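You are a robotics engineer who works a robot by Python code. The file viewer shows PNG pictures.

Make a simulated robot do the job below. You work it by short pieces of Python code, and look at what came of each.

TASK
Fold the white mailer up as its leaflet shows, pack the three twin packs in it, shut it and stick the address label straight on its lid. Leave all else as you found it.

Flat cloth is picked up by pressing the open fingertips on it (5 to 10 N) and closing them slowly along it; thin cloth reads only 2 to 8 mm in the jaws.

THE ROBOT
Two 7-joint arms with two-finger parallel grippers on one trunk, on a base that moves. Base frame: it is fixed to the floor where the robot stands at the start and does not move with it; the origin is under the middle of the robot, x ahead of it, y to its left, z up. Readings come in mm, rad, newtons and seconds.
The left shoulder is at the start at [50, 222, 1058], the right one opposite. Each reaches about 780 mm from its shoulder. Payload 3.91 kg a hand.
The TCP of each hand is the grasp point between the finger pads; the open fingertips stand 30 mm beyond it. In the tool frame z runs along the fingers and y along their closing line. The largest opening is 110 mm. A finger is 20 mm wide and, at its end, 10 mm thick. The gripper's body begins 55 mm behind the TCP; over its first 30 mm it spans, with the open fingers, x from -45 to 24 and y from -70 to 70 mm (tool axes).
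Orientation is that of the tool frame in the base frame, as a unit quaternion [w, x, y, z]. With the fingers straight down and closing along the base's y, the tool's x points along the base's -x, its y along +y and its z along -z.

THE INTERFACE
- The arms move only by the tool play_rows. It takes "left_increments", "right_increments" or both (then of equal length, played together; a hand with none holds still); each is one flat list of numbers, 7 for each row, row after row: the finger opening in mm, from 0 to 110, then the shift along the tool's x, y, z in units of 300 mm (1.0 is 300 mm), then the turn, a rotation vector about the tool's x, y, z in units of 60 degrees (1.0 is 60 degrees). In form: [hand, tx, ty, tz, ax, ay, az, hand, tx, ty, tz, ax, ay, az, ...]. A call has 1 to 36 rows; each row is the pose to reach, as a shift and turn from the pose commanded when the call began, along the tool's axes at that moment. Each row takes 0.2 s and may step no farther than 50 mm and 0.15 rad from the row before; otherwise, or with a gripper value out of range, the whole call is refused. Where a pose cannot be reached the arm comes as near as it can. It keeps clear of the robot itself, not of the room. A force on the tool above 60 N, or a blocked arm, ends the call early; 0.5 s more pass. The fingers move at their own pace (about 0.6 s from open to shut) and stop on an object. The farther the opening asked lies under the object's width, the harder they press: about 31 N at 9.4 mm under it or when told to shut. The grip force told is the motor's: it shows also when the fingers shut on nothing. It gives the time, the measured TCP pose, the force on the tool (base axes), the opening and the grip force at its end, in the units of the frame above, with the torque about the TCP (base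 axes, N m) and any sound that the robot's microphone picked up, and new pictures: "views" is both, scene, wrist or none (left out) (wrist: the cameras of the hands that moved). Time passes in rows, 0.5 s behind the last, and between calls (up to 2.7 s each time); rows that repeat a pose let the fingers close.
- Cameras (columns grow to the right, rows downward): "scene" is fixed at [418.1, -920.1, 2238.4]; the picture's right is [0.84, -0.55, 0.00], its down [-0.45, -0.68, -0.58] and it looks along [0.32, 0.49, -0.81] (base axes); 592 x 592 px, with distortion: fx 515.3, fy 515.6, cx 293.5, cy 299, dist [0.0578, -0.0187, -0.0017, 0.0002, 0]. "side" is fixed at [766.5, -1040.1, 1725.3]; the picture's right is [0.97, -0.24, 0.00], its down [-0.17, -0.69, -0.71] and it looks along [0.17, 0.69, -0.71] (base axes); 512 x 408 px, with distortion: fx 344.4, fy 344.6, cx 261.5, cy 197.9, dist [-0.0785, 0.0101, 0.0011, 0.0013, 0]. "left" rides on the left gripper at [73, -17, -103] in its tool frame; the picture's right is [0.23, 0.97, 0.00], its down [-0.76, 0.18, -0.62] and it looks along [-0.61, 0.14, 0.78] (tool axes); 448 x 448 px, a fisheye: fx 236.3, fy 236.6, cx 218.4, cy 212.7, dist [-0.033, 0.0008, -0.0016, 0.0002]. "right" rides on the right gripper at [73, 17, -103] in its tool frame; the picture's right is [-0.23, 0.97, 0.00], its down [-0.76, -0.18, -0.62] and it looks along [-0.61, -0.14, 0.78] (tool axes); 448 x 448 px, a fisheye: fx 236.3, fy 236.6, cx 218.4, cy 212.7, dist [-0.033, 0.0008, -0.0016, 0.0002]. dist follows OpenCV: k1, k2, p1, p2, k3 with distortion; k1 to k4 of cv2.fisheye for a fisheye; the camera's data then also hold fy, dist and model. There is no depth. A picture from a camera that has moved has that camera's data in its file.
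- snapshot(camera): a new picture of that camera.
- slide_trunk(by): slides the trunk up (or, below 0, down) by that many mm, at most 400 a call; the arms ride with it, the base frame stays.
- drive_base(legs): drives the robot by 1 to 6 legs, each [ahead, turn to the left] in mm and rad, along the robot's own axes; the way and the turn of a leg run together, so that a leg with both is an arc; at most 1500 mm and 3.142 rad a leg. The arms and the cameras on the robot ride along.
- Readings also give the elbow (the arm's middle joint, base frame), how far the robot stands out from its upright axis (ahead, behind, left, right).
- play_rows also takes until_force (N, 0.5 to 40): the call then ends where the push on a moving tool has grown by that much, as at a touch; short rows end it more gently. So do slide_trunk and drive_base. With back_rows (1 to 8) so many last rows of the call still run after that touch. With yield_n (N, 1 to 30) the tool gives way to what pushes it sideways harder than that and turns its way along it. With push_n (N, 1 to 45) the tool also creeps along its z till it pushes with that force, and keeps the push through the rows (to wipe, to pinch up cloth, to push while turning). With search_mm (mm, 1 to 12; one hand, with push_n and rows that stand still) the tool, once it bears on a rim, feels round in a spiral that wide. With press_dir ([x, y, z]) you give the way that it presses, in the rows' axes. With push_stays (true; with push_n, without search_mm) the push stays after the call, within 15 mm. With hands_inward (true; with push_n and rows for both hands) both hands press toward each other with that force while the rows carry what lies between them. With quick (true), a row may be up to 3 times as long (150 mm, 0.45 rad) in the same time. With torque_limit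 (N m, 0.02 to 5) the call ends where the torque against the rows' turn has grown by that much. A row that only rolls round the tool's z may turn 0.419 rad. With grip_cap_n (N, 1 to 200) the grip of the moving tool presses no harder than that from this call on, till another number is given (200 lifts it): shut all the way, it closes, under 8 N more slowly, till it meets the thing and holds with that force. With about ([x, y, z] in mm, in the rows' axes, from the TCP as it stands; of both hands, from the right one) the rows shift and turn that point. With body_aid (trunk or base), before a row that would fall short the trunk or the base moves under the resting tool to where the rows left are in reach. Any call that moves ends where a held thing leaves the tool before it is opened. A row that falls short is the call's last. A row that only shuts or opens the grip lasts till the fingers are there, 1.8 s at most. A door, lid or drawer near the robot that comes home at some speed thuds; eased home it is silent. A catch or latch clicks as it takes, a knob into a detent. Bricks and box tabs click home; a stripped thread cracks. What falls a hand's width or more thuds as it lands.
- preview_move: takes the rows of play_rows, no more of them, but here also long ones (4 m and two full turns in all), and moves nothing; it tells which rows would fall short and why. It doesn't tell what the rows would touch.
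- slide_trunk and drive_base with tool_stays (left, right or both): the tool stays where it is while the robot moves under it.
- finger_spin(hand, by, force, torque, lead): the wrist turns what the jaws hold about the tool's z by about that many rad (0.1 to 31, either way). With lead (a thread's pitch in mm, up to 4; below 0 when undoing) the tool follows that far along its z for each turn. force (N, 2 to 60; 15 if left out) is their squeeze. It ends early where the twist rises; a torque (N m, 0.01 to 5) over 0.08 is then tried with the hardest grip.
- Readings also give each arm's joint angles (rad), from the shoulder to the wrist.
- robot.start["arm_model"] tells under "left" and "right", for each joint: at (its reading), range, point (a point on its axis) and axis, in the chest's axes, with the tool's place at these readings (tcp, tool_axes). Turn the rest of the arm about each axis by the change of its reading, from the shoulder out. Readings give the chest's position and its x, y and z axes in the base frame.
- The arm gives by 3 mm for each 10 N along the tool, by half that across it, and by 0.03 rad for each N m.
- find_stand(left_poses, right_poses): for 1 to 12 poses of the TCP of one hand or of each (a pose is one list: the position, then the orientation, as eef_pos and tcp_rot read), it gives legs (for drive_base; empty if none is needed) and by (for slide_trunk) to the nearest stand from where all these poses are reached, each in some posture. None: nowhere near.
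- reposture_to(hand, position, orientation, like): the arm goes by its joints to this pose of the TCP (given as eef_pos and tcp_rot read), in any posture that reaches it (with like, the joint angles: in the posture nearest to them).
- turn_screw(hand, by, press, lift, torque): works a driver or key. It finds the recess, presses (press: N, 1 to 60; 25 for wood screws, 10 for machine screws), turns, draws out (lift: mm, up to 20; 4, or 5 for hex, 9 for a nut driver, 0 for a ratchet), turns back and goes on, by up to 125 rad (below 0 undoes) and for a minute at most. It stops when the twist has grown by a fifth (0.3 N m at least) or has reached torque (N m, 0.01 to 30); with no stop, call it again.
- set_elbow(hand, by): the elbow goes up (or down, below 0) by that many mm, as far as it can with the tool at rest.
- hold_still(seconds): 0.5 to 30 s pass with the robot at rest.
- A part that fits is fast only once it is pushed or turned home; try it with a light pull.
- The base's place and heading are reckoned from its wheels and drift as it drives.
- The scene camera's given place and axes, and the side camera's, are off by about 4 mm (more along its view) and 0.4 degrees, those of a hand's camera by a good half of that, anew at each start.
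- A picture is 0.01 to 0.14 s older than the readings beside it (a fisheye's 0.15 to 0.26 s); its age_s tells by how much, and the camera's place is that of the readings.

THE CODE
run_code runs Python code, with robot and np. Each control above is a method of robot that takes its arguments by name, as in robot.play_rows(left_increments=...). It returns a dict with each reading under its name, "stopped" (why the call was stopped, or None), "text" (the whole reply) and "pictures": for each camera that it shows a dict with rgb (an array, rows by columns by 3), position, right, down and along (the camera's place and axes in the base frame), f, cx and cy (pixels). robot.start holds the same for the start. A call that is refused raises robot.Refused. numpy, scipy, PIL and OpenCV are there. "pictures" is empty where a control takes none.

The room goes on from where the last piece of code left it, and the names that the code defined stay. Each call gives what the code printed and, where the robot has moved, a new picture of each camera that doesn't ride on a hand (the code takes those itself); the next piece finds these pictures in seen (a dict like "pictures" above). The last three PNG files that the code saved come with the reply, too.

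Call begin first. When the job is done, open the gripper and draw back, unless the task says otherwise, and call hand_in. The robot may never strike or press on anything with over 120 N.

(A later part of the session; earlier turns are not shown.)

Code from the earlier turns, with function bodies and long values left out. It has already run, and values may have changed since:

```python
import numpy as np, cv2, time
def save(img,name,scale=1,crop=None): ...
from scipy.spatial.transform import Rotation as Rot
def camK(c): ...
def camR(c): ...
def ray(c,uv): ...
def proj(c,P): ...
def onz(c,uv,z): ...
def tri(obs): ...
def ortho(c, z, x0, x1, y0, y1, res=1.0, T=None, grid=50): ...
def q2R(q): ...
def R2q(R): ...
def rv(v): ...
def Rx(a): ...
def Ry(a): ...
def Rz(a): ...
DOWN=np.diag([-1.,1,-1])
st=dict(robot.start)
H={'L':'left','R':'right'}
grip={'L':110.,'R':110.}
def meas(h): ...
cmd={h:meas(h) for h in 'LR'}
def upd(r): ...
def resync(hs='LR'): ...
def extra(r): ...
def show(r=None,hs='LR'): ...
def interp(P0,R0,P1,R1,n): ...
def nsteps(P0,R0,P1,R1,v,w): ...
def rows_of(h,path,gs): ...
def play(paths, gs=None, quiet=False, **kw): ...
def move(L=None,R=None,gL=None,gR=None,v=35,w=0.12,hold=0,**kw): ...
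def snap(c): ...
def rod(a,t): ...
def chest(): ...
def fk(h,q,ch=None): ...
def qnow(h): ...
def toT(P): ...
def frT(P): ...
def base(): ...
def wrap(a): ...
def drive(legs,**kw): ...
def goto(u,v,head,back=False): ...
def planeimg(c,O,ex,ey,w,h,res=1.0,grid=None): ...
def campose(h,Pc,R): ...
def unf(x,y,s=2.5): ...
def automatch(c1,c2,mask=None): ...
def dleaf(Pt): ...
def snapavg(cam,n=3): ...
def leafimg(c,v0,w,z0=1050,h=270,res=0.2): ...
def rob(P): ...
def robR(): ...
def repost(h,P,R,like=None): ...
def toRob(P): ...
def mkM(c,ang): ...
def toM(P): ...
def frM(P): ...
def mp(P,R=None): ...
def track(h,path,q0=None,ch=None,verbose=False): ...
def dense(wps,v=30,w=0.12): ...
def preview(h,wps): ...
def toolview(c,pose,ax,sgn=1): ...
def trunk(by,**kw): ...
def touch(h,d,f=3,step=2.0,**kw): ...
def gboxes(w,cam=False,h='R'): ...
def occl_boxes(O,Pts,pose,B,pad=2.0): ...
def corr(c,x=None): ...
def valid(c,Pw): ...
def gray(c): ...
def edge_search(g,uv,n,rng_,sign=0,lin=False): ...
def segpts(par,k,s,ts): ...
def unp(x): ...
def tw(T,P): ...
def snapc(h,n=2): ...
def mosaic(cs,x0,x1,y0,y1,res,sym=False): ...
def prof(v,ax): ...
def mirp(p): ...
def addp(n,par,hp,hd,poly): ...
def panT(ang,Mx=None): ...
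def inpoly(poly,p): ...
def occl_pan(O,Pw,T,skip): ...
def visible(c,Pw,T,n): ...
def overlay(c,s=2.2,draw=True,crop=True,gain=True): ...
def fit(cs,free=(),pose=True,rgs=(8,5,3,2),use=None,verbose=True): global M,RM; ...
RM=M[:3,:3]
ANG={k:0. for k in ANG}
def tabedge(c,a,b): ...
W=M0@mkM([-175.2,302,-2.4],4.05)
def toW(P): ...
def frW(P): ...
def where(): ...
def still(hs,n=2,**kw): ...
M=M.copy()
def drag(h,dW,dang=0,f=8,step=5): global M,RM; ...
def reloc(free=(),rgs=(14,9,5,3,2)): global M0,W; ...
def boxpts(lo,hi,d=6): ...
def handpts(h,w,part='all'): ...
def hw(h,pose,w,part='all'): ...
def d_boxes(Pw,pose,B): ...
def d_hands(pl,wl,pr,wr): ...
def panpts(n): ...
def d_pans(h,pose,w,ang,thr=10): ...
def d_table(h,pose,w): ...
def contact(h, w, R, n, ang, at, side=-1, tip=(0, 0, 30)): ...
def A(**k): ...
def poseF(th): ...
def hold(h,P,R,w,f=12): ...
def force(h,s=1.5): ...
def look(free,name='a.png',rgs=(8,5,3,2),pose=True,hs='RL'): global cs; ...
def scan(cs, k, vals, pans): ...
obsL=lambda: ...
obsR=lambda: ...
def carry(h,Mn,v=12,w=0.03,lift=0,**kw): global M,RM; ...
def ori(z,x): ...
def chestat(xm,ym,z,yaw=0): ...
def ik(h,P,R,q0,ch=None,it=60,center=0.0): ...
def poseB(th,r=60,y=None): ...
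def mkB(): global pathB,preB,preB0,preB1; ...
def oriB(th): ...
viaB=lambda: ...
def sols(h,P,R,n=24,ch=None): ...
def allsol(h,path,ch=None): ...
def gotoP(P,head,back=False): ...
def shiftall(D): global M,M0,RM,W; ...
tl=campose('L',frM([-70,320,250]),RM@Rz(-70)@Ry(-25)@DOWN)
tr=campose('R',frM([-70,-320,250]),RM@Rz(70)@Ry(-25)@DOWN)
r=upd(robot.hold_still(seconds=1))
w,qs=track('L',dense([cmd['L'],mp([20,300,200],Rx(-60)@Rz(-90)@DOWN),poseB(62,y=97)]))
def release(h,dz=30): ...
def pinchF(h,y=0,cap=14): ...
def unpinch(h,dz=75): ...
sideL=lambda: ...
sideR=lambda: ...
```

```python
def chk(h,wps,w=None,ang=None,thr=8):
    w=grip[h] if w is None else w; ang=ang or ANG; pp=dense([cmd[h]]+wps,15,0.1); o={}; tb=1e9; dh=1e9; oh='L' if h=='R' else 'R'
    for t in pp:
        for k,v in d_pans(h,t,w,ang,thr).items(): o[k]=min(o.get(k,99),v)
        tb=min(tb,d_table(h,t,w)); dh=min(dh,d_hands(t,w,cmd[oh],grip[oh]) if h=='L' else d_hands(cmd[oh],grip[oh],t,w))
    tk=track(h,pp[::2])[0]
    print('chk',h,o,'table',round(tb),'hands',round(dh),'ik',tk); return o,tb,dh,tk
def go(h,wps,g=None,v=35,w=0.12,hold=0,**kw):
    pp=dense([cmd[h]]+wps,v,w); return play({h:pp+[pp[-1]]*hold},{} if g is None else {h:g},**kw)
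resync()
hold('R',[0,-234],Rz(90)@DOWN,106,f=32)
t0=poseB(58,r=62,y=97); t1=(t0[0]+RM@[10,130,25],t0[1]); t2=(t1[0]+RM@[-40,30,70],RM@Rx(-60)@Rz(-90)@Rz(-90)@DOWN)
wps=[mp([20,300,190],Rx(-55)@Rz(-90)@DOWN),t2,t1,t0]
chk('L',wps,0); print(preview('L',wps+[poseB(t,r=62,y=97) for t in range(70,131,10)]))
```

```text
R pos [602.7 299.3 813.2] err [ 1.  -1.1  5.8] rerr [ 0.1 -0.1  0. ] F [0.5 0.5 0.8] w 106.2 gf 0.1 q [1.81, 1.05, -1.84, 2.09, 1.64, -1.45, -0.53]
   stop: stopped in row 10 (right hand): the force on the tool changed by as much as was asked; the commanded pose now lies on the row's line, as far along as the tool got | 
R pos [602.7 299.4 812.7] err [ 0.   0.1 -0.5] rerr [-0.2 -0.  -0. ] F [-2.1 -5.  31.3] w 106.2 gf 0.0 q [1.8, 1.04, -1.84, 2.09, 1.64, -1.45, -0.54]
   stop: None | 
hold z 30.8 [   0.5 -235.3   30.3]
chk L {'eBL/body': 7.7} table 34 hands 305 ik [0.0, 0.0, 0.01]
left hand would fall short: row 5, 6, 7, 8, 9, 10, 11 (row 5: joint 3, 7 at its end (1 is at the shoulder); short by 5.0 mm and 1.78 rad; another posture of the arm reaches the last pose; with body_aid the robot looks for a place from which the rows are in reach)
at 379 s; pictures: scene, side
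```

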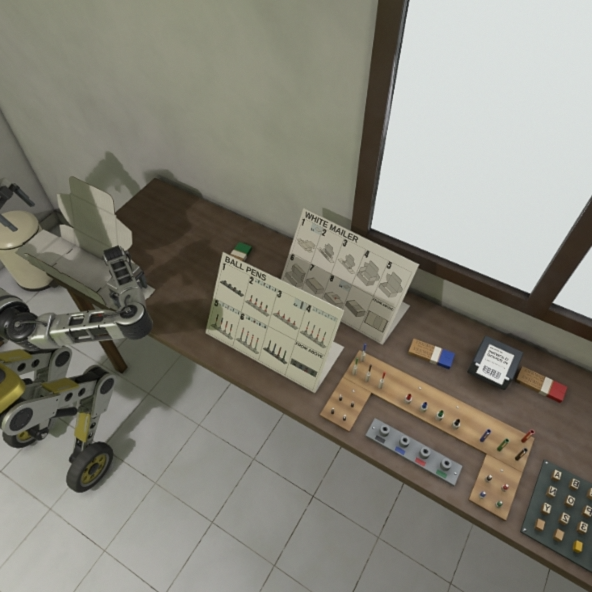

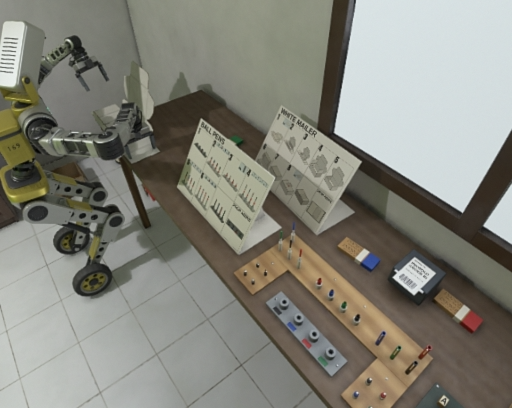

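```python
def play(paths,gs=None,quiet=False,**kw):
    n=len(next(iter(paths.values()))); gs=gs or {}
    G={h:(list(gs[h]) if h in gs and np.ndim(gs[h]) else [gs.get(h,grip[h])]*n) for h in paths}
    nch=int(np.ceil(n/36)); sz=int(np.ceil(n/nch)); i=0
    while i<n:
        j=i+1
        while j<min(n,i+sz) and all(np.linalg.norm(Rot.from_matrix(cmd[h][1].T@paths[h][j][1]).as_rotvec())<2.3 for h in paths): j+=1
        a={H[h]+'_increments':rows_of(h,paths[h][i:j],G[h][i:j]) for h in paths}
        r=upd(robot.play_rows(**a,**kw))
        for h in paths: cmd[h]=paths[h][j-1]; grip[h]=G[h][j-1]
        i=j
        if r['stopped']: break
    if not quiet or (r['stopped'] and 'as much as was asked' not in r['stopped']) or extra(r): show(r,''.join(paths))
    if r['stopped'] or 'push_n' in kw or 'yield_n' in kw: resync(''.join(paths))
    return r
chk('L',[t2,t1,t0],0); print(preview('L',[t2]))
go('L',[t2],g=0)
print(preview('L',[t1,t0]+[poseB(t,r=62,y=97) for t in range(70,131,10)]))
```

```text
chk L {'eBL/body': 7.7} table 34 hands 305 ik [0.0, 0.0, 0.07]
every row is in reach
L pos [479.7 815.9 922.4] err [-1.3  1.  -1.3] rerr [-0.1 -0.   0.1] F [0.6 0.  0.3] w 18.6 gf 0.3 q [1.06, 1.02, -0.72, 1.33, -0.9, 1.62, 0.34]
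   stop: None | 
every row is in reach
at 384 s; pictures: scene, side
```

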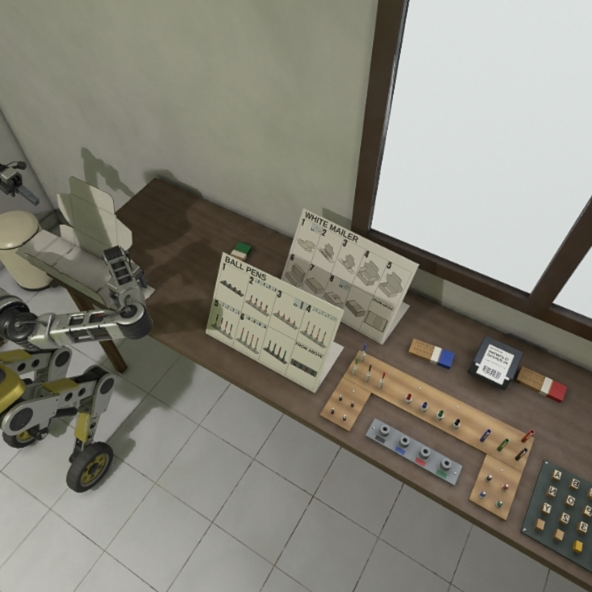

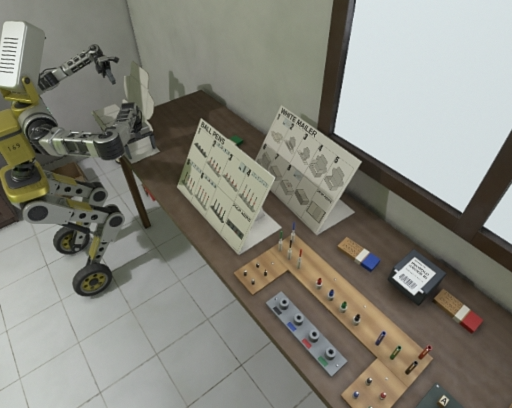

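```python
go('L',[t1],hold=2); go('L',[t0],v=15,hold=1)
Mb=M.copy()
play({'L':[poseB(t,r=62,y=97) for t in np.r_[np.linspace(60,122,20),124,126,126]]}); f=force('L',0.5); print(f[0])
ANG.update(B=123,lid=0); cs=[snapc('R'),snapc('L')]; fit(cs,['B','lid']); save(np.vstack([overlay(c) for c in cs]),'b.png')
play({'L':[poseB(t,r=62,y=97) for t in np.linspace(122,66,20)]})
cs=[snapc('R'),snapc('L')]; scan(cs,'B',np.arange(70,105,1.5),['B','eBL','eBR','wL']); fit(cs,['B','lid'])
save(np.vstack([overlay(c) for c in cs]),'a.png'); where()
```

```text
L pos [529.9 803.4 852.8] err [ 0.2  0.1 -0.9] rerr [ 0.2 -0.3  0.2] F [0.8 0.1 0.5] w 0.0 gf 11.8 q [1.11, 0.56, -0.77, 0.5, -0.74, 2.01, -1.27]
   stop: None | 
L pos [573.1 680.5 827.8] err [ 0.8  0.4 -0.9] rerr [ 0.2 -0.3  0.2] F [ 0.1  0.4 -0.8] w 0.0 gf 11.0 q [0.92, 0.5, -0.77, 0.94, -0.75, 1.62, -1.15]
   stop: None | 
L pos [509.4 651.4 849.6] err [ 2.8  1.3 -1.3] rerr [ 0.1 -0.6  0.3] F [3.3 2.6 0.3] w 0.0 gf 11.2 q [0.8, 0.84, -0.75, 1.66, -0.96, 1.27, -1.2]
   stop: None | 
[ 3.9  1.4 -1.3]
fit n 82 med 0.22 pose vs M0 [-99.3 198.7] 5.72 {'B': np.float64(119.6), 'lid': np.float64(2.0)}
L pos [557.4 678.4 834.5] err [ 0.1 -0.2 -1.4] rerr [-0.  -0.3  0.1] F [-0.2  0.  -0.2] w 0.0 gf 11.5 q [0.89, 0.58, -0.77, 1.1, -0.76, 1.56, -1.2]
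   stop: None | 
scan B [(83.5, 0.034), (82.0, 0.033), (86.5, 0.032), (85.0, 0.03)]
fit n 99 med 0.32 pose vs M0 [-100.7  197.1] 5.88 {'B': np.float64(82.7), 'lid': np.float64(4.7)}
box in W [  66.9 -109.9] 1.83 robot in W [-308.7 -115.6] 0.9 robot in M [-375.5    6.3]
at 399 s; pictures: scene, side, b.png, a.png
```

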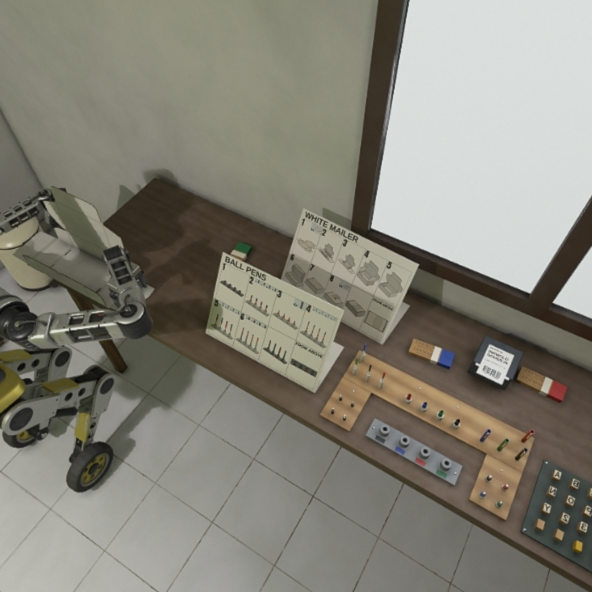

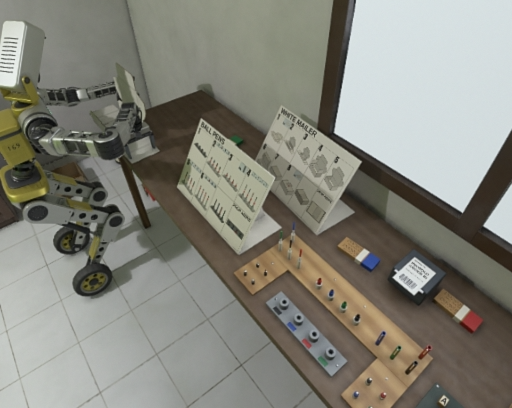

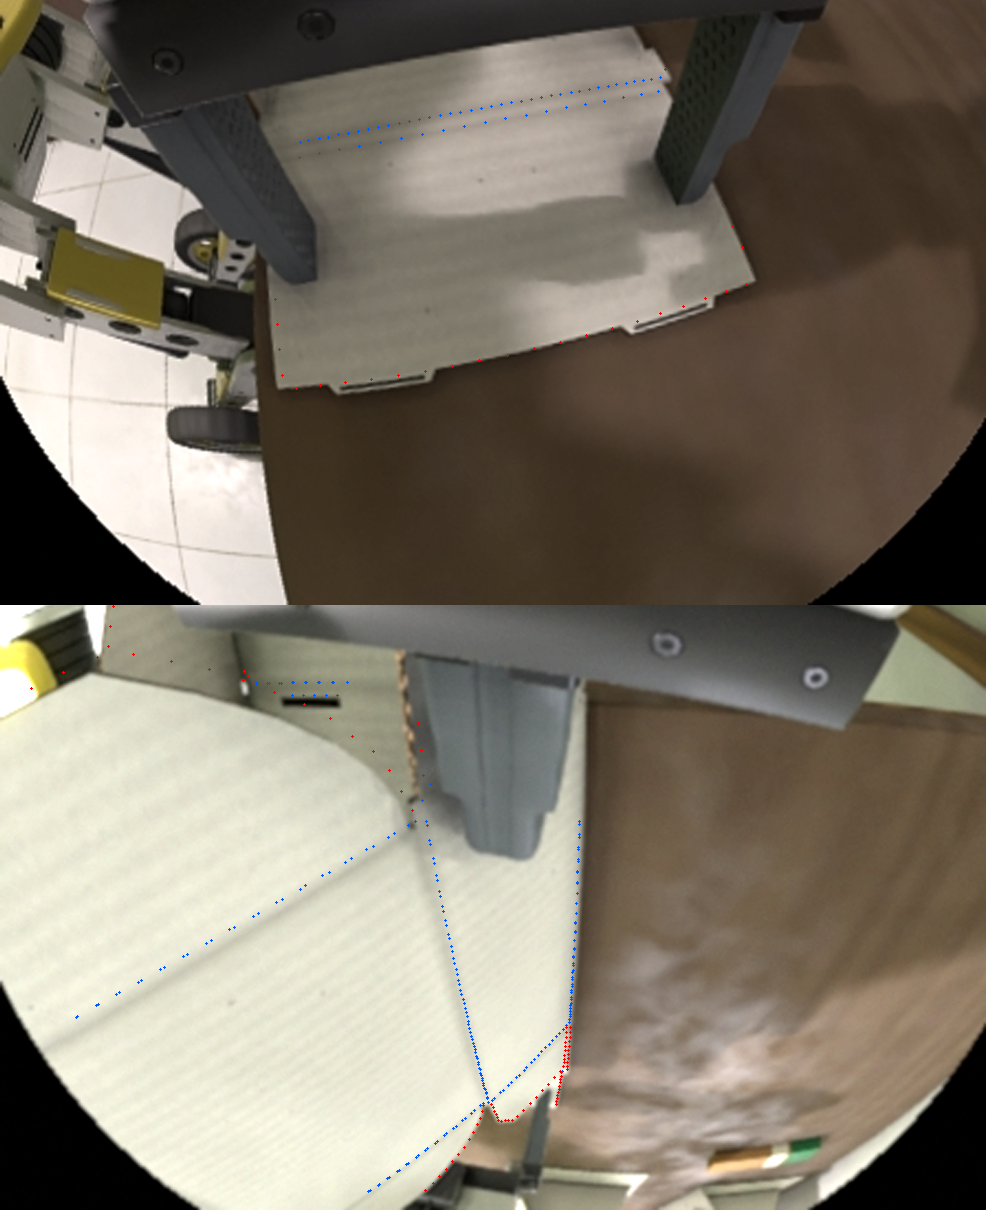

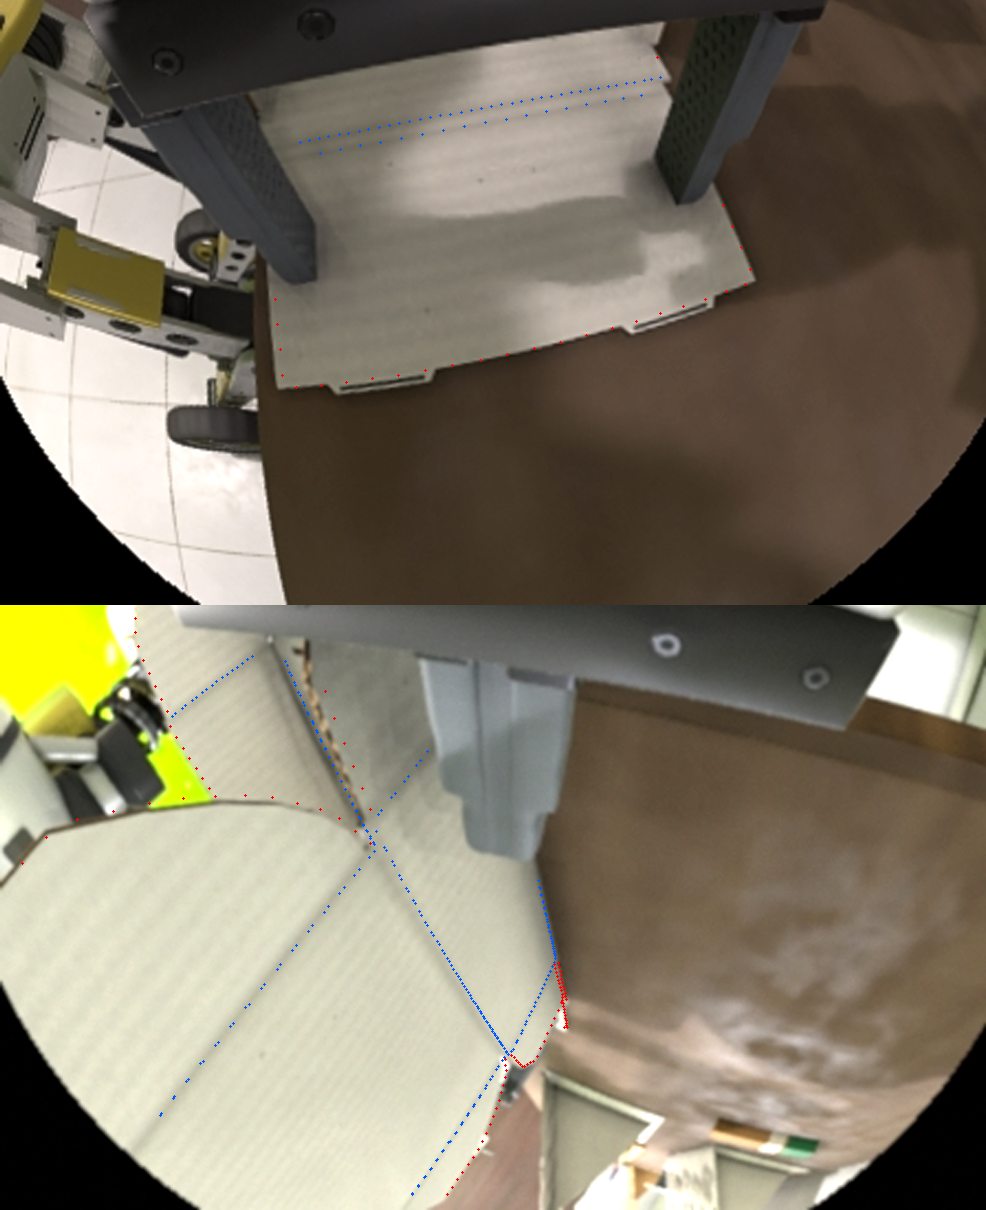

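```python
play({'L':[poseB(t,r=62,y=97) for t in np.r_[np.linspace(72,122,14),126,129,131]]})
play({'L':[poseB(t,r=62,y=97) for t in np.linspace(126,70,18)]},quiet=True)
cs=[snapc('R'),snapc('L')]; scan(cs,'B',np.arange(75,105,1.5),['B','eBL','eBR','wL']); fit(cs,['B','lid'])
t1=(cmd['L'][0]+RM@[5,120,35],cmd['L'][1]); t2=(t1[0]+RM@[-50,30,60],RM@Rx(-60)@Rz(180)@DOWN)
go('L',[t1,t2],quiet=True); release('R'); move(R=mp([0,-240,130],Rz(90)@DOWN),quiet=True)
move(L=sideL(),R=sideR(),gL=110,gR=110,hold=2); resync()
look(['B','lid','F']); where()
```

```text
L pos [494.3 646.8 848. ] err [ 2.4  1.3 -1.1] rerr [-0.2 -0.4  0.4] F [3.2 2.5 0.5] w 0.0 gf 11.1 q [0.74, 0.9, -0.72, 1.77, -0.99, 1.18, -1.15]
   stop: None | 
scan B [(93.0, 0.038), (91.5, 0.035), (90.0, 0.035), (94.5, 0.034)]
fit n 90 med 0.35 pose vs M0 [-106.5  198. ] 7.11 {'B': np.float64(88.2), 'lid': np.float64(3.2)}
L pos [398.5 700.  968.1] err [ 1.6  0.1 -1.8] rerr [ 0.2 -0.3  0.1] F [-0.1 -0.7 -0.8] w 110.1 gf 0.0 q [1.46, 1.2, -0.92, 2.16, -1.22, 1.61, 2.99]
R pos [586.  318.3 969.4] err [ 1.1  0.1 -0.5] rerr [0.1 0.1 0.3] F [-0.7 -0.2 -0.2] w 109.8 gf 0.1 q [2.0, 1.22, -1.58, 2.08, 2.06, -1.43, -0.35]
   stop: None | 
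fit n 321 med 0.31 pose vs M0 [-100.1  198.3] 5.86 {'B': np.float64(94.0), 'lid': np.float64(-0.3), 'F': np.float64(87.6)}
box in W [  67.5 -108.7] 1.81 robot in W [-308.7 -115.6] 0.9 robot in M [-376.2    5. ]
at 418 s; pictures: scene, side, a.png
```

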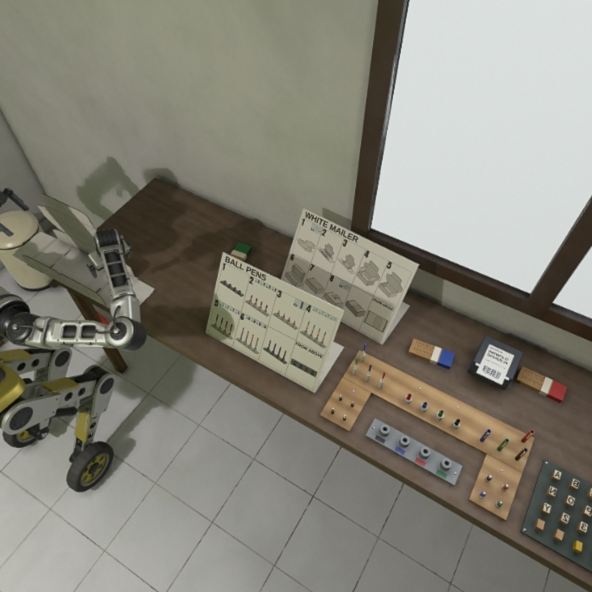

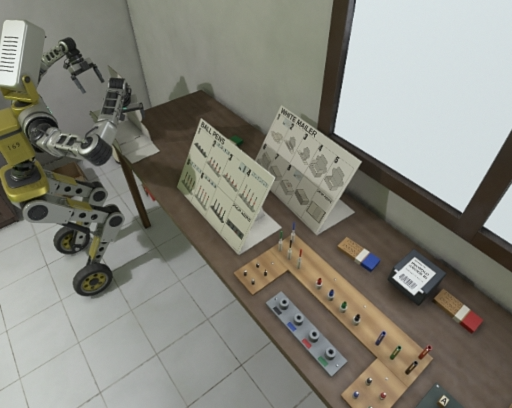

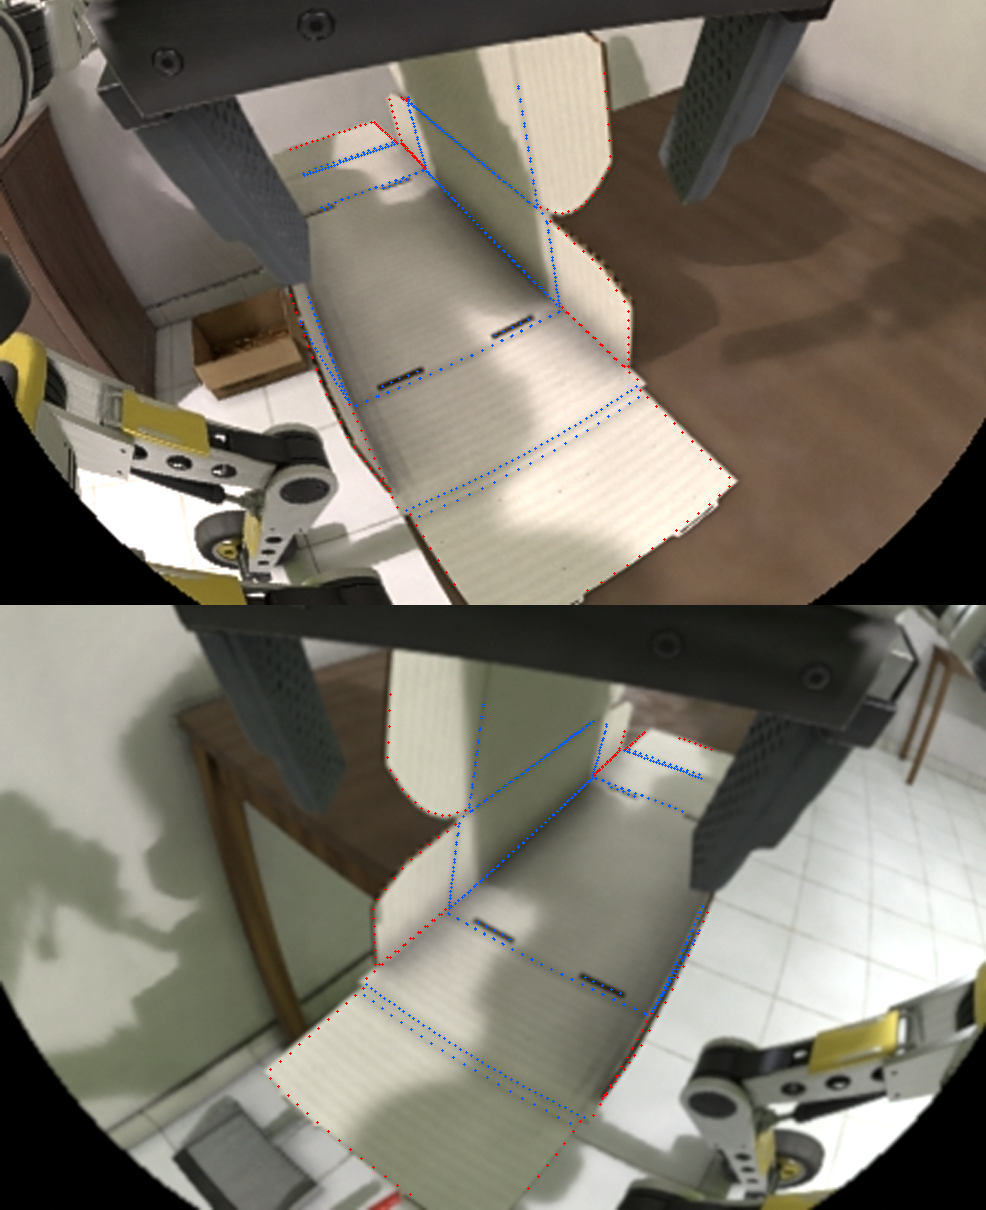

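```python
move(L=mp([-60,380,230],Rz(-80)@Ry(-20)@DOWN),gL=0,quiet=True,grip_cap_n=200)
s=[q for q,mg in sols('L',*cmd['L']) if q[4]>1 and q[0]>0.9][0]
tr_=[toM(hw('L',fk('L',qnow('L')+(s-qnow('L'))*a)[:2],0)) for a in np.linspace(0,1,15)]
print(s,'min z',min(t[:,2].min() for t in tr_),'min y',min(t[:,1].min() for t in tr_))
if min(t[:,1].min() for t in tr_)>210: repost('L',*cmd['L'],s)
RBi=lambda: RM@Ry(-48)@Rz(-90)@DOWN
def poseBi(th): return contact('L',0,RBi(),'B',A(B=th),(73.5+60,62),side=1)
hp=mp([-15,-55,30],Rz(90)@DOWN)
for th in(105,94,80,65,50):
    t=poseBi(th); print(th,toM(t[0]+t[1][:,2]*30),round(d_hands(t,0,hp,60),1),d_pans('L',t,0,A(B=th),15),d_pans('R',hp,60,A(B=th),15))
print(track('L',dense([cmd['L'],(poseBi(105)[0]+RM@[-20,0,60],RBi()),poseBi(105),poseBi(50)]))[0])
```

```text
[ 1.4  1.5 -0.7  1.9  2.1 -2.  -0.8] min z 198.3889064207016 min y 231.06742629452796
L pos [ 288.2  832.4 1011.6] err [ 0.4 -1.1 -0.8] rerr [-0.  -0.1 -0.1] F [ 0.   0.8 -0.2] w 0.0 gf 24.0 q [1.36, 1.53, -0.7, 1.88, 2.1, -1.97, -0.81]
   stop: None | 
105 [48.8 62.  54.4] 27.0 {'F/body': 10.6, 'B': 0.1, 'lid': 6.1, 'lid/body': 8.2} {'base': -0.0, 'F/body': 9.3, 'lid/body': -3.9, 'flap/body': -12.7, 'wR/body': 12.4}
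94 [61.  62.  58.2] 27.0 {'B': 1.1, 'lid': 6.7} {'base': -0.0, 'F/body': 9.3}
80 [77.6 62.  59.1] 27.0 {'B': 0.8, 'lid': 6.7} {'base': -0.0, 'F/body': 9.3}
65 [95.2 62.  55. ] 27.0 {'B': 0.1, 'lid': 6.3} {'base': -0.0, 'F/body': 9.3}
50 [111.   62.   45.8] 27.2 {'B': 0.0, 'lid': 6.0} {'base': -0.0, 'F/body': 9.3}
[0.0, 0.0, 0.02]
at 425 s; pictures: scene, side
```

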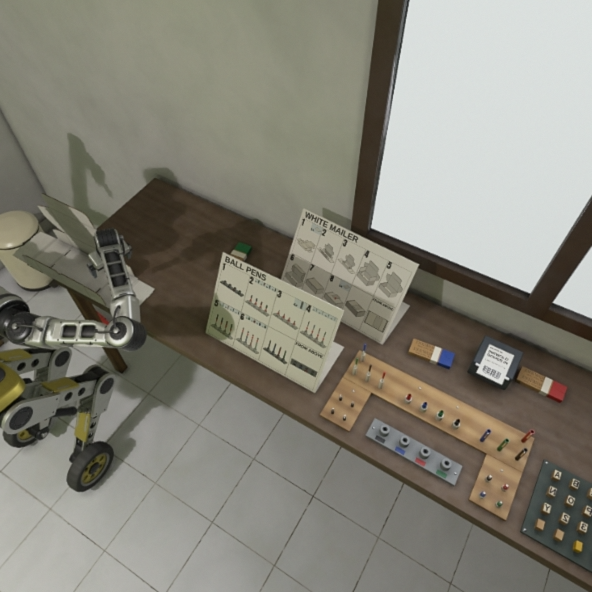

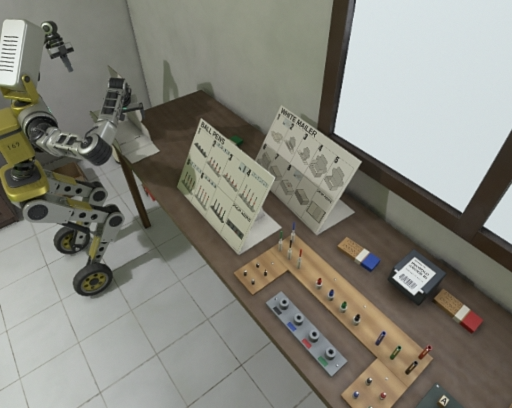

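```python
resync()
up=(poseBi(103)[0]+RM@[-25,0,55],RBi()); up0=(up[0]+RM@[0,150,20],RBi())
print(preview('L',[up0,up,poseBi(103),poseBi(50)]))
move(R=mp([-15,-55,135],Rz(90)@DOWN),gR=60,quiet=True)
hold('R',[-15,-55],Rz(90)@DOWN,60,f=20)
chk('L',[up0,up,poseBi(103)])
go('L',[up0,up],quiet=True); go('L',[poseBi(103)],v=15,hold=1)
ref=[snapc('R'),snapc('L')]
def nudgeB(th):
    global cs
    play({'L':[poseBi(t) for t in np.linspace(100,th,10)]},quiet=True); f=force('L',0.5)[0]
    play({'L':[poseBi(t) for t in np.linspace(th,103,10)]+[poseBi(103)]*3},quiet=True)
    cs=[snapc('R'),snapc('L')]; fit(cs,['B'],pose=False,use=['B','eBL','eBR','wL','wR']); print(th,f)
fit(ref,['B'],pose=False,use=['B','eBL','eBR','wL','wR'])
nudgeB(70)
save(np.vstack([overlay(c) for c in cs]),'a.png')
```

```text
left hand would fall short: row 1, 2, 3 (row 1: joint 4 at its end (1 is at the shoulder); short by 43.0 mm and 0.192 rad; another posture of the arm reaches the last pose; with body_aid the robot looks for a place from which the rows are in reach)
R pos [511.5 458.  813.4] err [-0.1  0.  -0.2] rerr [ 0.1 -0.1  0. ] F [-0.4 -3.3 22.3] w 59.8 gf 0.1 q [1.83, 0.44, -1.86, 1.99, 1.72, -1.32, -0.09]
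   stop: None | 
hold z 31.2 [-15.7 -54.8  31. ]
chk L {} table 50 hands 26 ik [16.57, 4.07, 0.01]
L pos [392.9 737.2 941.4] err [-109.5  154.6   83.7] rerr [-8.8  7.2  0.4] F [-1.2  0.6  0.9] w 0.0 gf 24.8 q [1.25, 1.32, -0.8, 2.51, 1.31, -1.58, -0.4]
   stop: None | 
fit n 22 med 0.2 pose vs M0 [-100.1  198.3] 5.86 {'B': np.float64(93.6)}
fit n 18 med 0.17 pose vs M0 [-100.1  198.3] 5.86 {'B': np.float64(93.0)}
70 [-0.2 -0.2 -0.5]
at 442 s; pictures: scene, side, a.png
```

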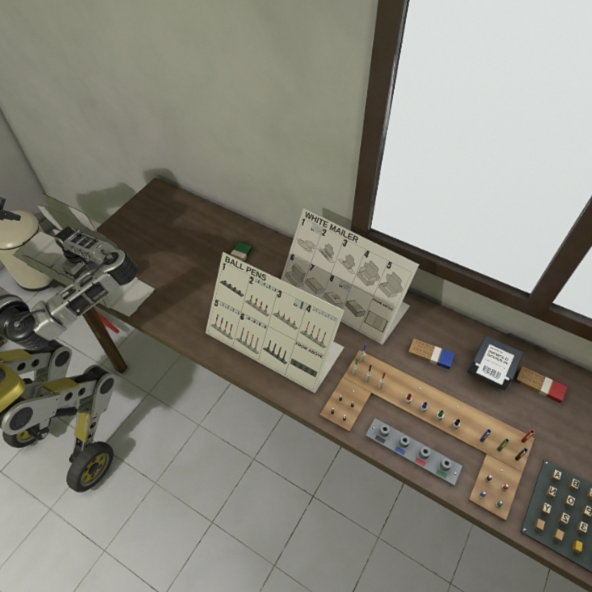

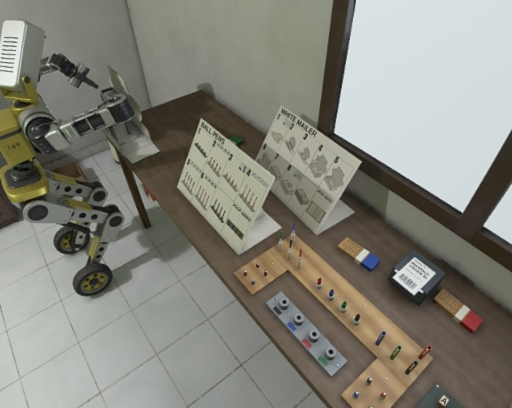

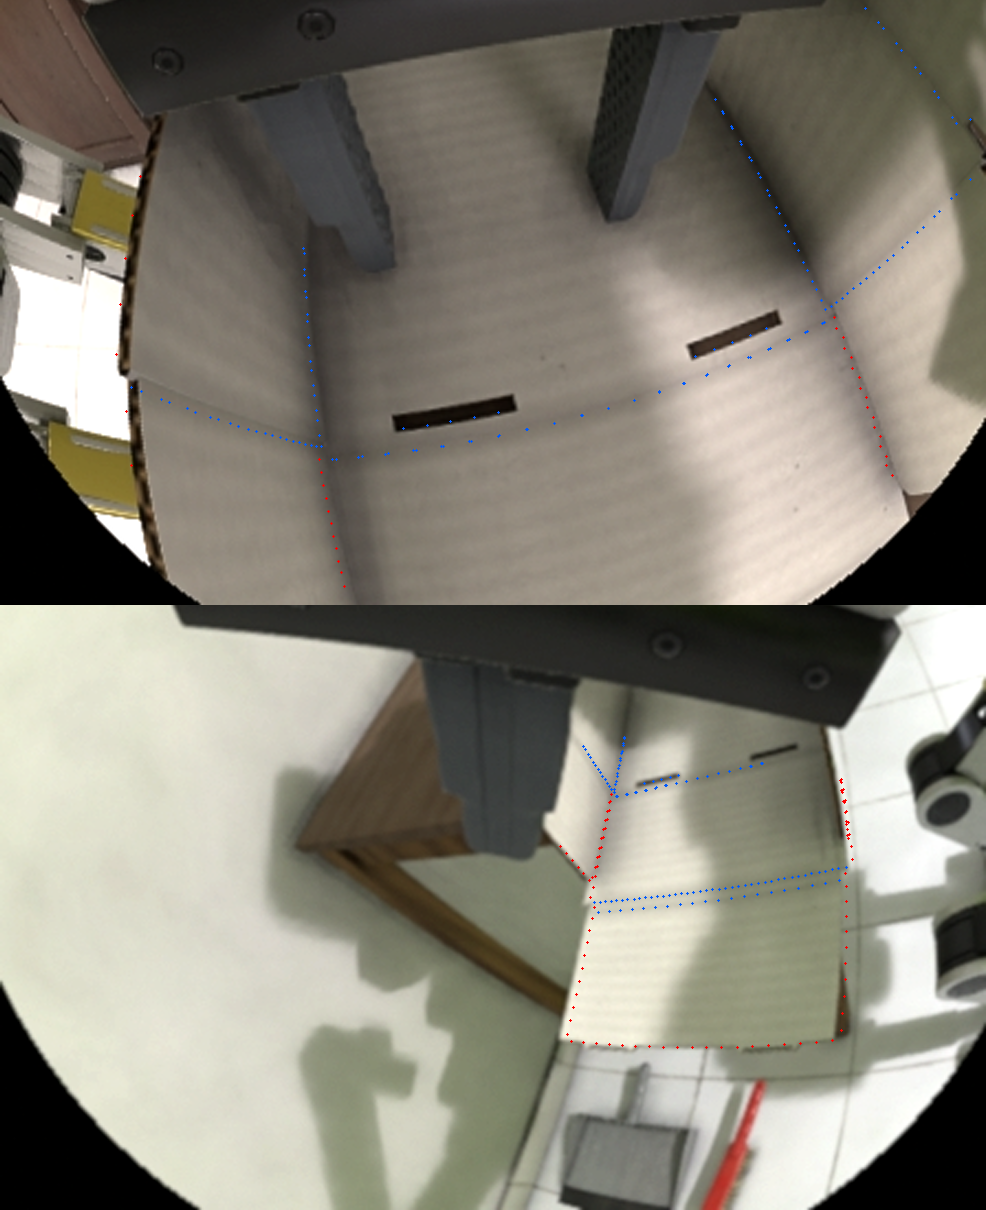

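```python
resync('L')
_play=play
def play(paths,gs=None,quiet=False,tol=9,**kw):
    r=_play(paths,gs,quiet,**kw)
    for h in paths:
        e=np.linalg.norm(meas(h)[0]-cmd[h][0]); a=np.degrees(np.linalg.norm(Rot.from_matrix(meas(h)[1]@cmd[h][1].T).as_rotvec()))
        if tol and (e>tol or a>4):
            show(r,h); resync(h); raise RuntimeError('hand %s off by %.1f mm %.1f deg'%(h,e,a))
    if r['stopped'] and 'until_force' not in kw: raise RuntimeError(r['stopped'])
    return r
def release(h,dz=30):
    move(**{h:(cmd[h][0]+[0,0,dz],None)},quiet=True,v=10,hold=1,tol=16); resync(h)
def need(h,wps):
    t=preview(h,wps)
    if 'every row is in reach' not in t: raise RuntimeError(t)
release('R',25)
trunk(110,tool_stays='both'); show()
print(preview('L',[up0,up,poseBi(103),poseBi(50)])); chk('L',[up0,up,poseBi(103)])
```

```text
chest [160.4, 359.9, 1011.8] None
L pos [396.4 739.9 940.5] err [0. 0. 0.] rerr [0. 0. 0.] F [ 0.1 -0.5 -0.2] w 0.0 gf 24.2 q [1.24, 1.32, -0.82, 2.51, 1.3, -1.56, -0.4]
R pos [510.8 457.4 828.8] err [0. 0. 0.] rerr [0. 0. 0.] F [-0.2 -0.3  1.2] w 59.8 gf 0.1 q [1.85, 0.44, -1.84, 1.99, 1.74, -1.34, -0.09]
left hand would fall short: row 1, 2, 3 (row 1: joint 4 at its end (1 is at the shoulder); short by 37.0 mm and 0.209 rad; another posture of the arm reaches the last pose; with body_aid the robot looks for a place from which the rows are in reach)
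chk L {} table 50 hands 27 ik [18.22, 4.43, 0.01]
at 443 s; pictures: scene, side
```

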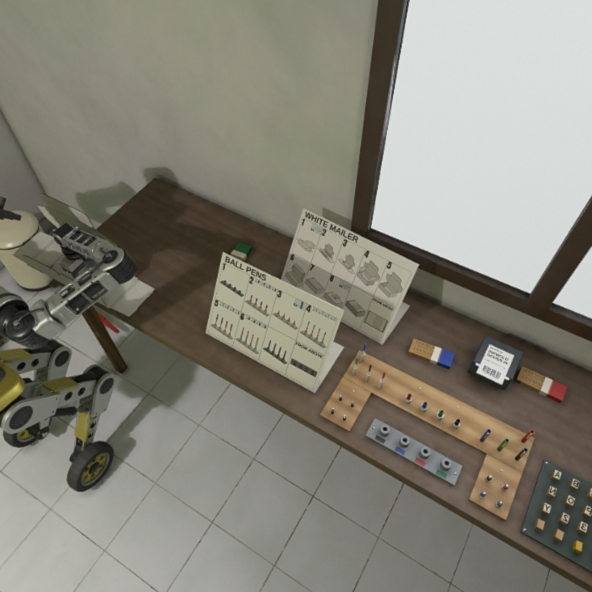

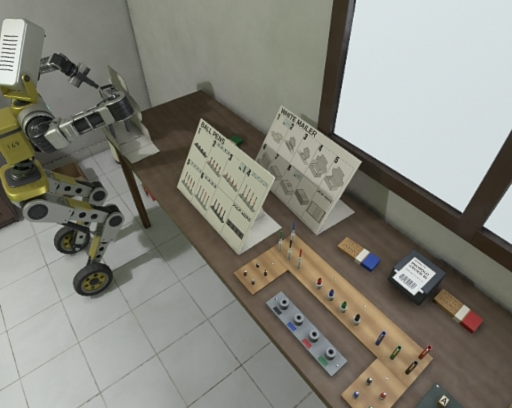

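```python
tl=mp([-20,300,170],Rz(-80)@DOWN); need('L',[tl]); chk('L',[tl]); go('L',[tl],quiet=True)
go('R',[mp([-15,-55,150],Rz(90)@DOWN),mp([-30,-260,170],Rz(80)@DOWN)],quiet=True)
trunk(100,tool_stays='both')
drive([[-55,0]])
sideL=lambda: campose('L',frM([-50,290,260]),RM@Rz(-70)@Ry(-20)@DOWN); sideR=lambda: campose('R',frM([-50,-290,260]),RM@Rz(70)@Ry(-20)@DOWN)
def observe(free,name='a.png',**kw):
    need('L',[sideL()]); need('R',[sideR()])
    move(L=sideL(),R=sideR(),gL=110,gR=110,hold=2,quiet=True); resync(); look(free,name,**kw); where()
need('L',[sideL()]); need('R',[sideR()]); move(L=sideL(),R=sideR(),gL=110,gR=110,hold=2); resync()
cs=reloc(['B','F','lid'],rgs=(8,5,3,2)); print({k:round(v,1) for k,v in ANG.items() if v})
up=(poseBi(103)[0]+RM@[-25,0,55],RBi()); up0=(up[0]+RM@[0,150,20],RBi())
print(preview('L',[up0,up,poseBi(103),poseBi(50)])); chk('L',[up0,up,poseBi(103)],0)
```

```text
chk L {} table 190 hands 231 ik [0.0, 0.0, 0.03]
chest [161.3, 359.4, 1116.6] None
base [107.1 339.9] 24.121523175007656 T [-258.9  -54.7] stands [407.0, 293.0, 570.0, 556.0] None 
L pos [421.6 694.1 970.4] err [ 1.3 -0.6 -0.2] rerr [-0.   0.4 -0. ] F [ 0.   0.6 -0.6] w 109.8 gf 0.1 q [1.24, 1.0, -1.05, 1.96, 1.6, -1.52, -0.29]
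R pos [587.3 335.9 970.4] err [-0.3  0.7 -0.2] rerr [-0.1 -0.2 -0.2] F [ 0.7 -0.4 -0.2] w 110.0 gf 0.1 q [1.81, 1.04, -1.76, 1.94, 1.81, -1.22, -0.37]
   stop: None | 
drift [0.8 0.4] -0.08
box in W [  67.5 -108.7] 1.81 robot in W [-365.9 -114.3] 1.0 robot in M [-433.4    8.1]
{'F': np.float64(87.1), 'B': np.float64(94.1), 'lid': np.float64(-0.2), 'oL': -1}
every row is in reach
chk L {} table 50 hands 174 ik [0.0, 0.0, 0.11]
at 453 s; pictures: scene, side
```

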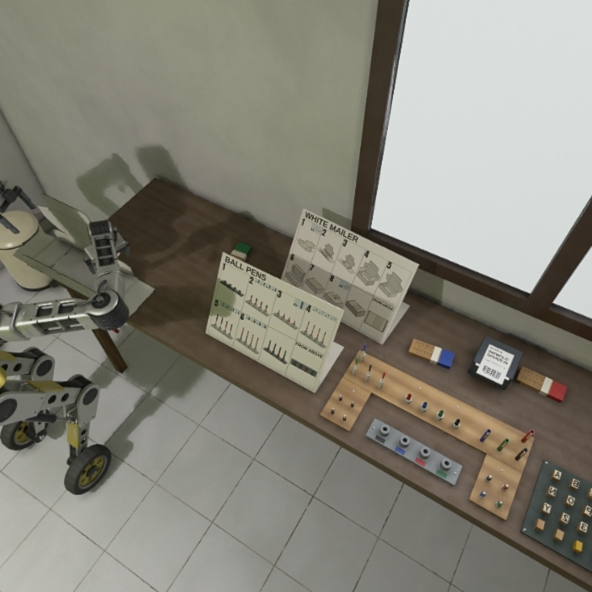

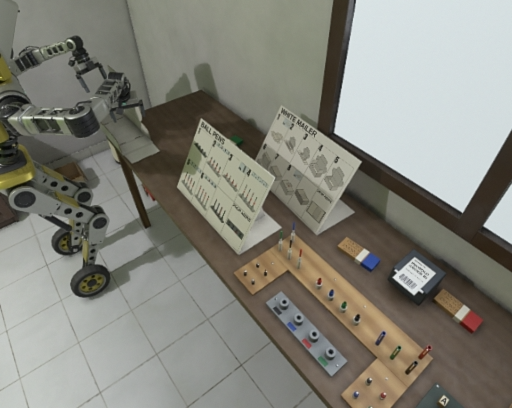

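```python
move(R=mp([-15,-55,140],Rz(90)@DOWN),gR=60,quiet=True)
hold('R',[-15,-55],Rz(90)@DOWN,60,f=20)
need('L',[up0,up,poseBi(103),poseBi(50)])
go('L',[up0,up],g=0,quiet=True); go('L',[poseBi(103)],v=15,hold=1)
ref=[snapc('R'),snapc('L')]
fit(ref,['B'],pose=False,use=['B','eBL','eBR','wL','wR'])
nudgeB(70)
save(np.vstack([overlay(c) for c in cs]),'a.png')
```

```text
R pos [512.3 458.  813.3] err [ 0.   0.1 -0.4] rerr [ 0.1 -0.3 -0.2] F [-1.4 -6.2 20. ] w 59.2 gf 0.0 q [1.61, 0.35, -1.99, 1.69, 1.56, -1.17, -0.25]
   stop: None | 
hold z 31.3 [-15.8 -55.2  30.9]
L pos [502.5 583.  856.1] err [-0.8 -0.  -1.6] rerr [ 0.  -0.3 -0.1] F [0.7 1.2 0. ] w 0.0 gf 21.9 q [1.05, 0.51, -1.5, 2.06, 0.25, -1.57, -0.06]
   stop: None | 
fit n 17 med 0.24 pose vs M0 [-100.1  198.3] 5.86 {'B': np.float64(93.6)}
fit n 16 med 0.2 pose vs M0 [-100.1  198.3] 5.86 {'B': np.float64(95.9)}
70 [-1.   0.  -0.2]
at 471 s; pictures: scene, side, a.png
```

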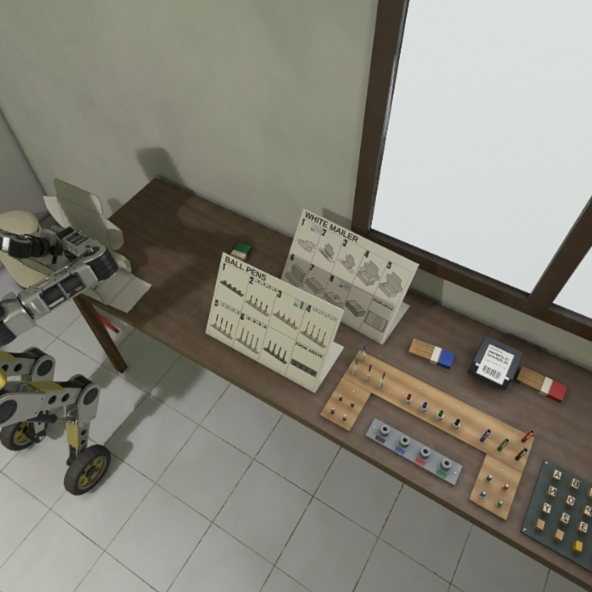

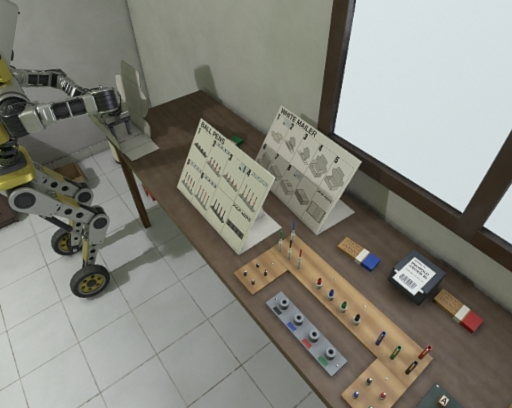

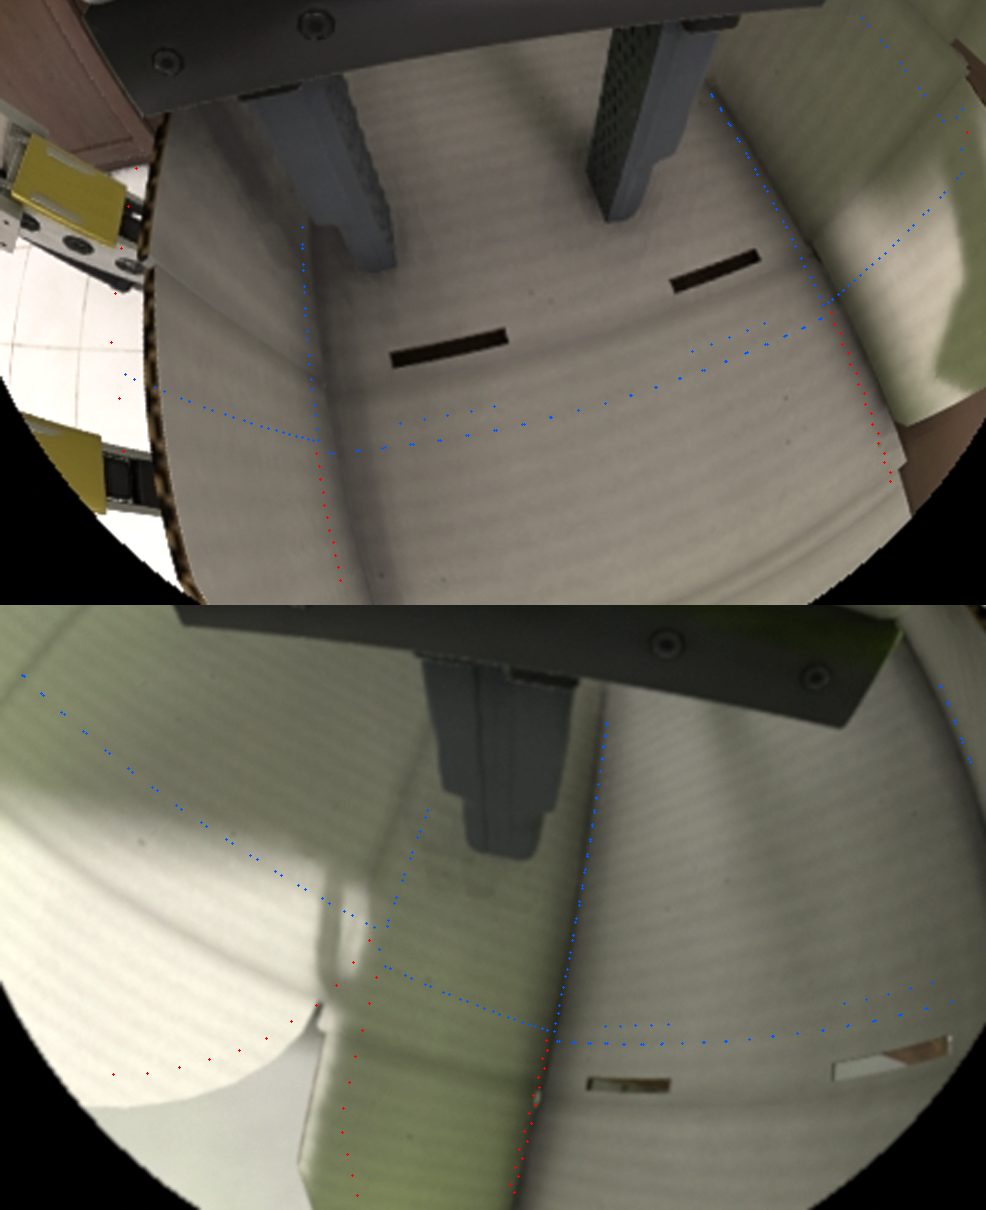

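```python
ANG['B']=94
save(np.vstack([overlay(c,1.6) for c in ref]),'b.png')
print(d_pans('R',sideR(),110,ANG,30), d_pans('R',mp([-15,-55,140],Rz(90)@DOWN),60,ANG,30))
M=M@mkM([2,17,0],0);RM=M[:3,:3]; fit(cs,[],use=['base'],rgs=(8,5,3)); scan(cs,'B',np.arange(60,100,1.5),['eBL','eBR','wL','wR']); fit(cs,['B','lid','F']); where()
save(np.vstack([overlay(c) for c in cs]),'a.png')
```

```text
{'wR': 25.1} {'lid': 29.0, 'lid/body': 16.4, 'flap/body': 14.7, 'wR/body': 29.3}
fit n 6 med 0.28 pose vs M0 [-76.9 220.5] 7.27 {}
scan B [(97.5, 0.017), (96.0, 0.015), (99.0, 0.014), (94.5, 0.009)]
fit n 41 med 0.2 pose vs M0 [-85.5 218.2] 7.53 {'B': np.float64(91.6), 'lid': np.float64(-13.6), 'F': np.float64(93.8)}
box in W [ 83.6 -89.9] 3.48 robot in W [-365.9 -114.3] 1.0 robot in M [-450.1    2.9]
at 471 s; pictures: b.png, a.png
```

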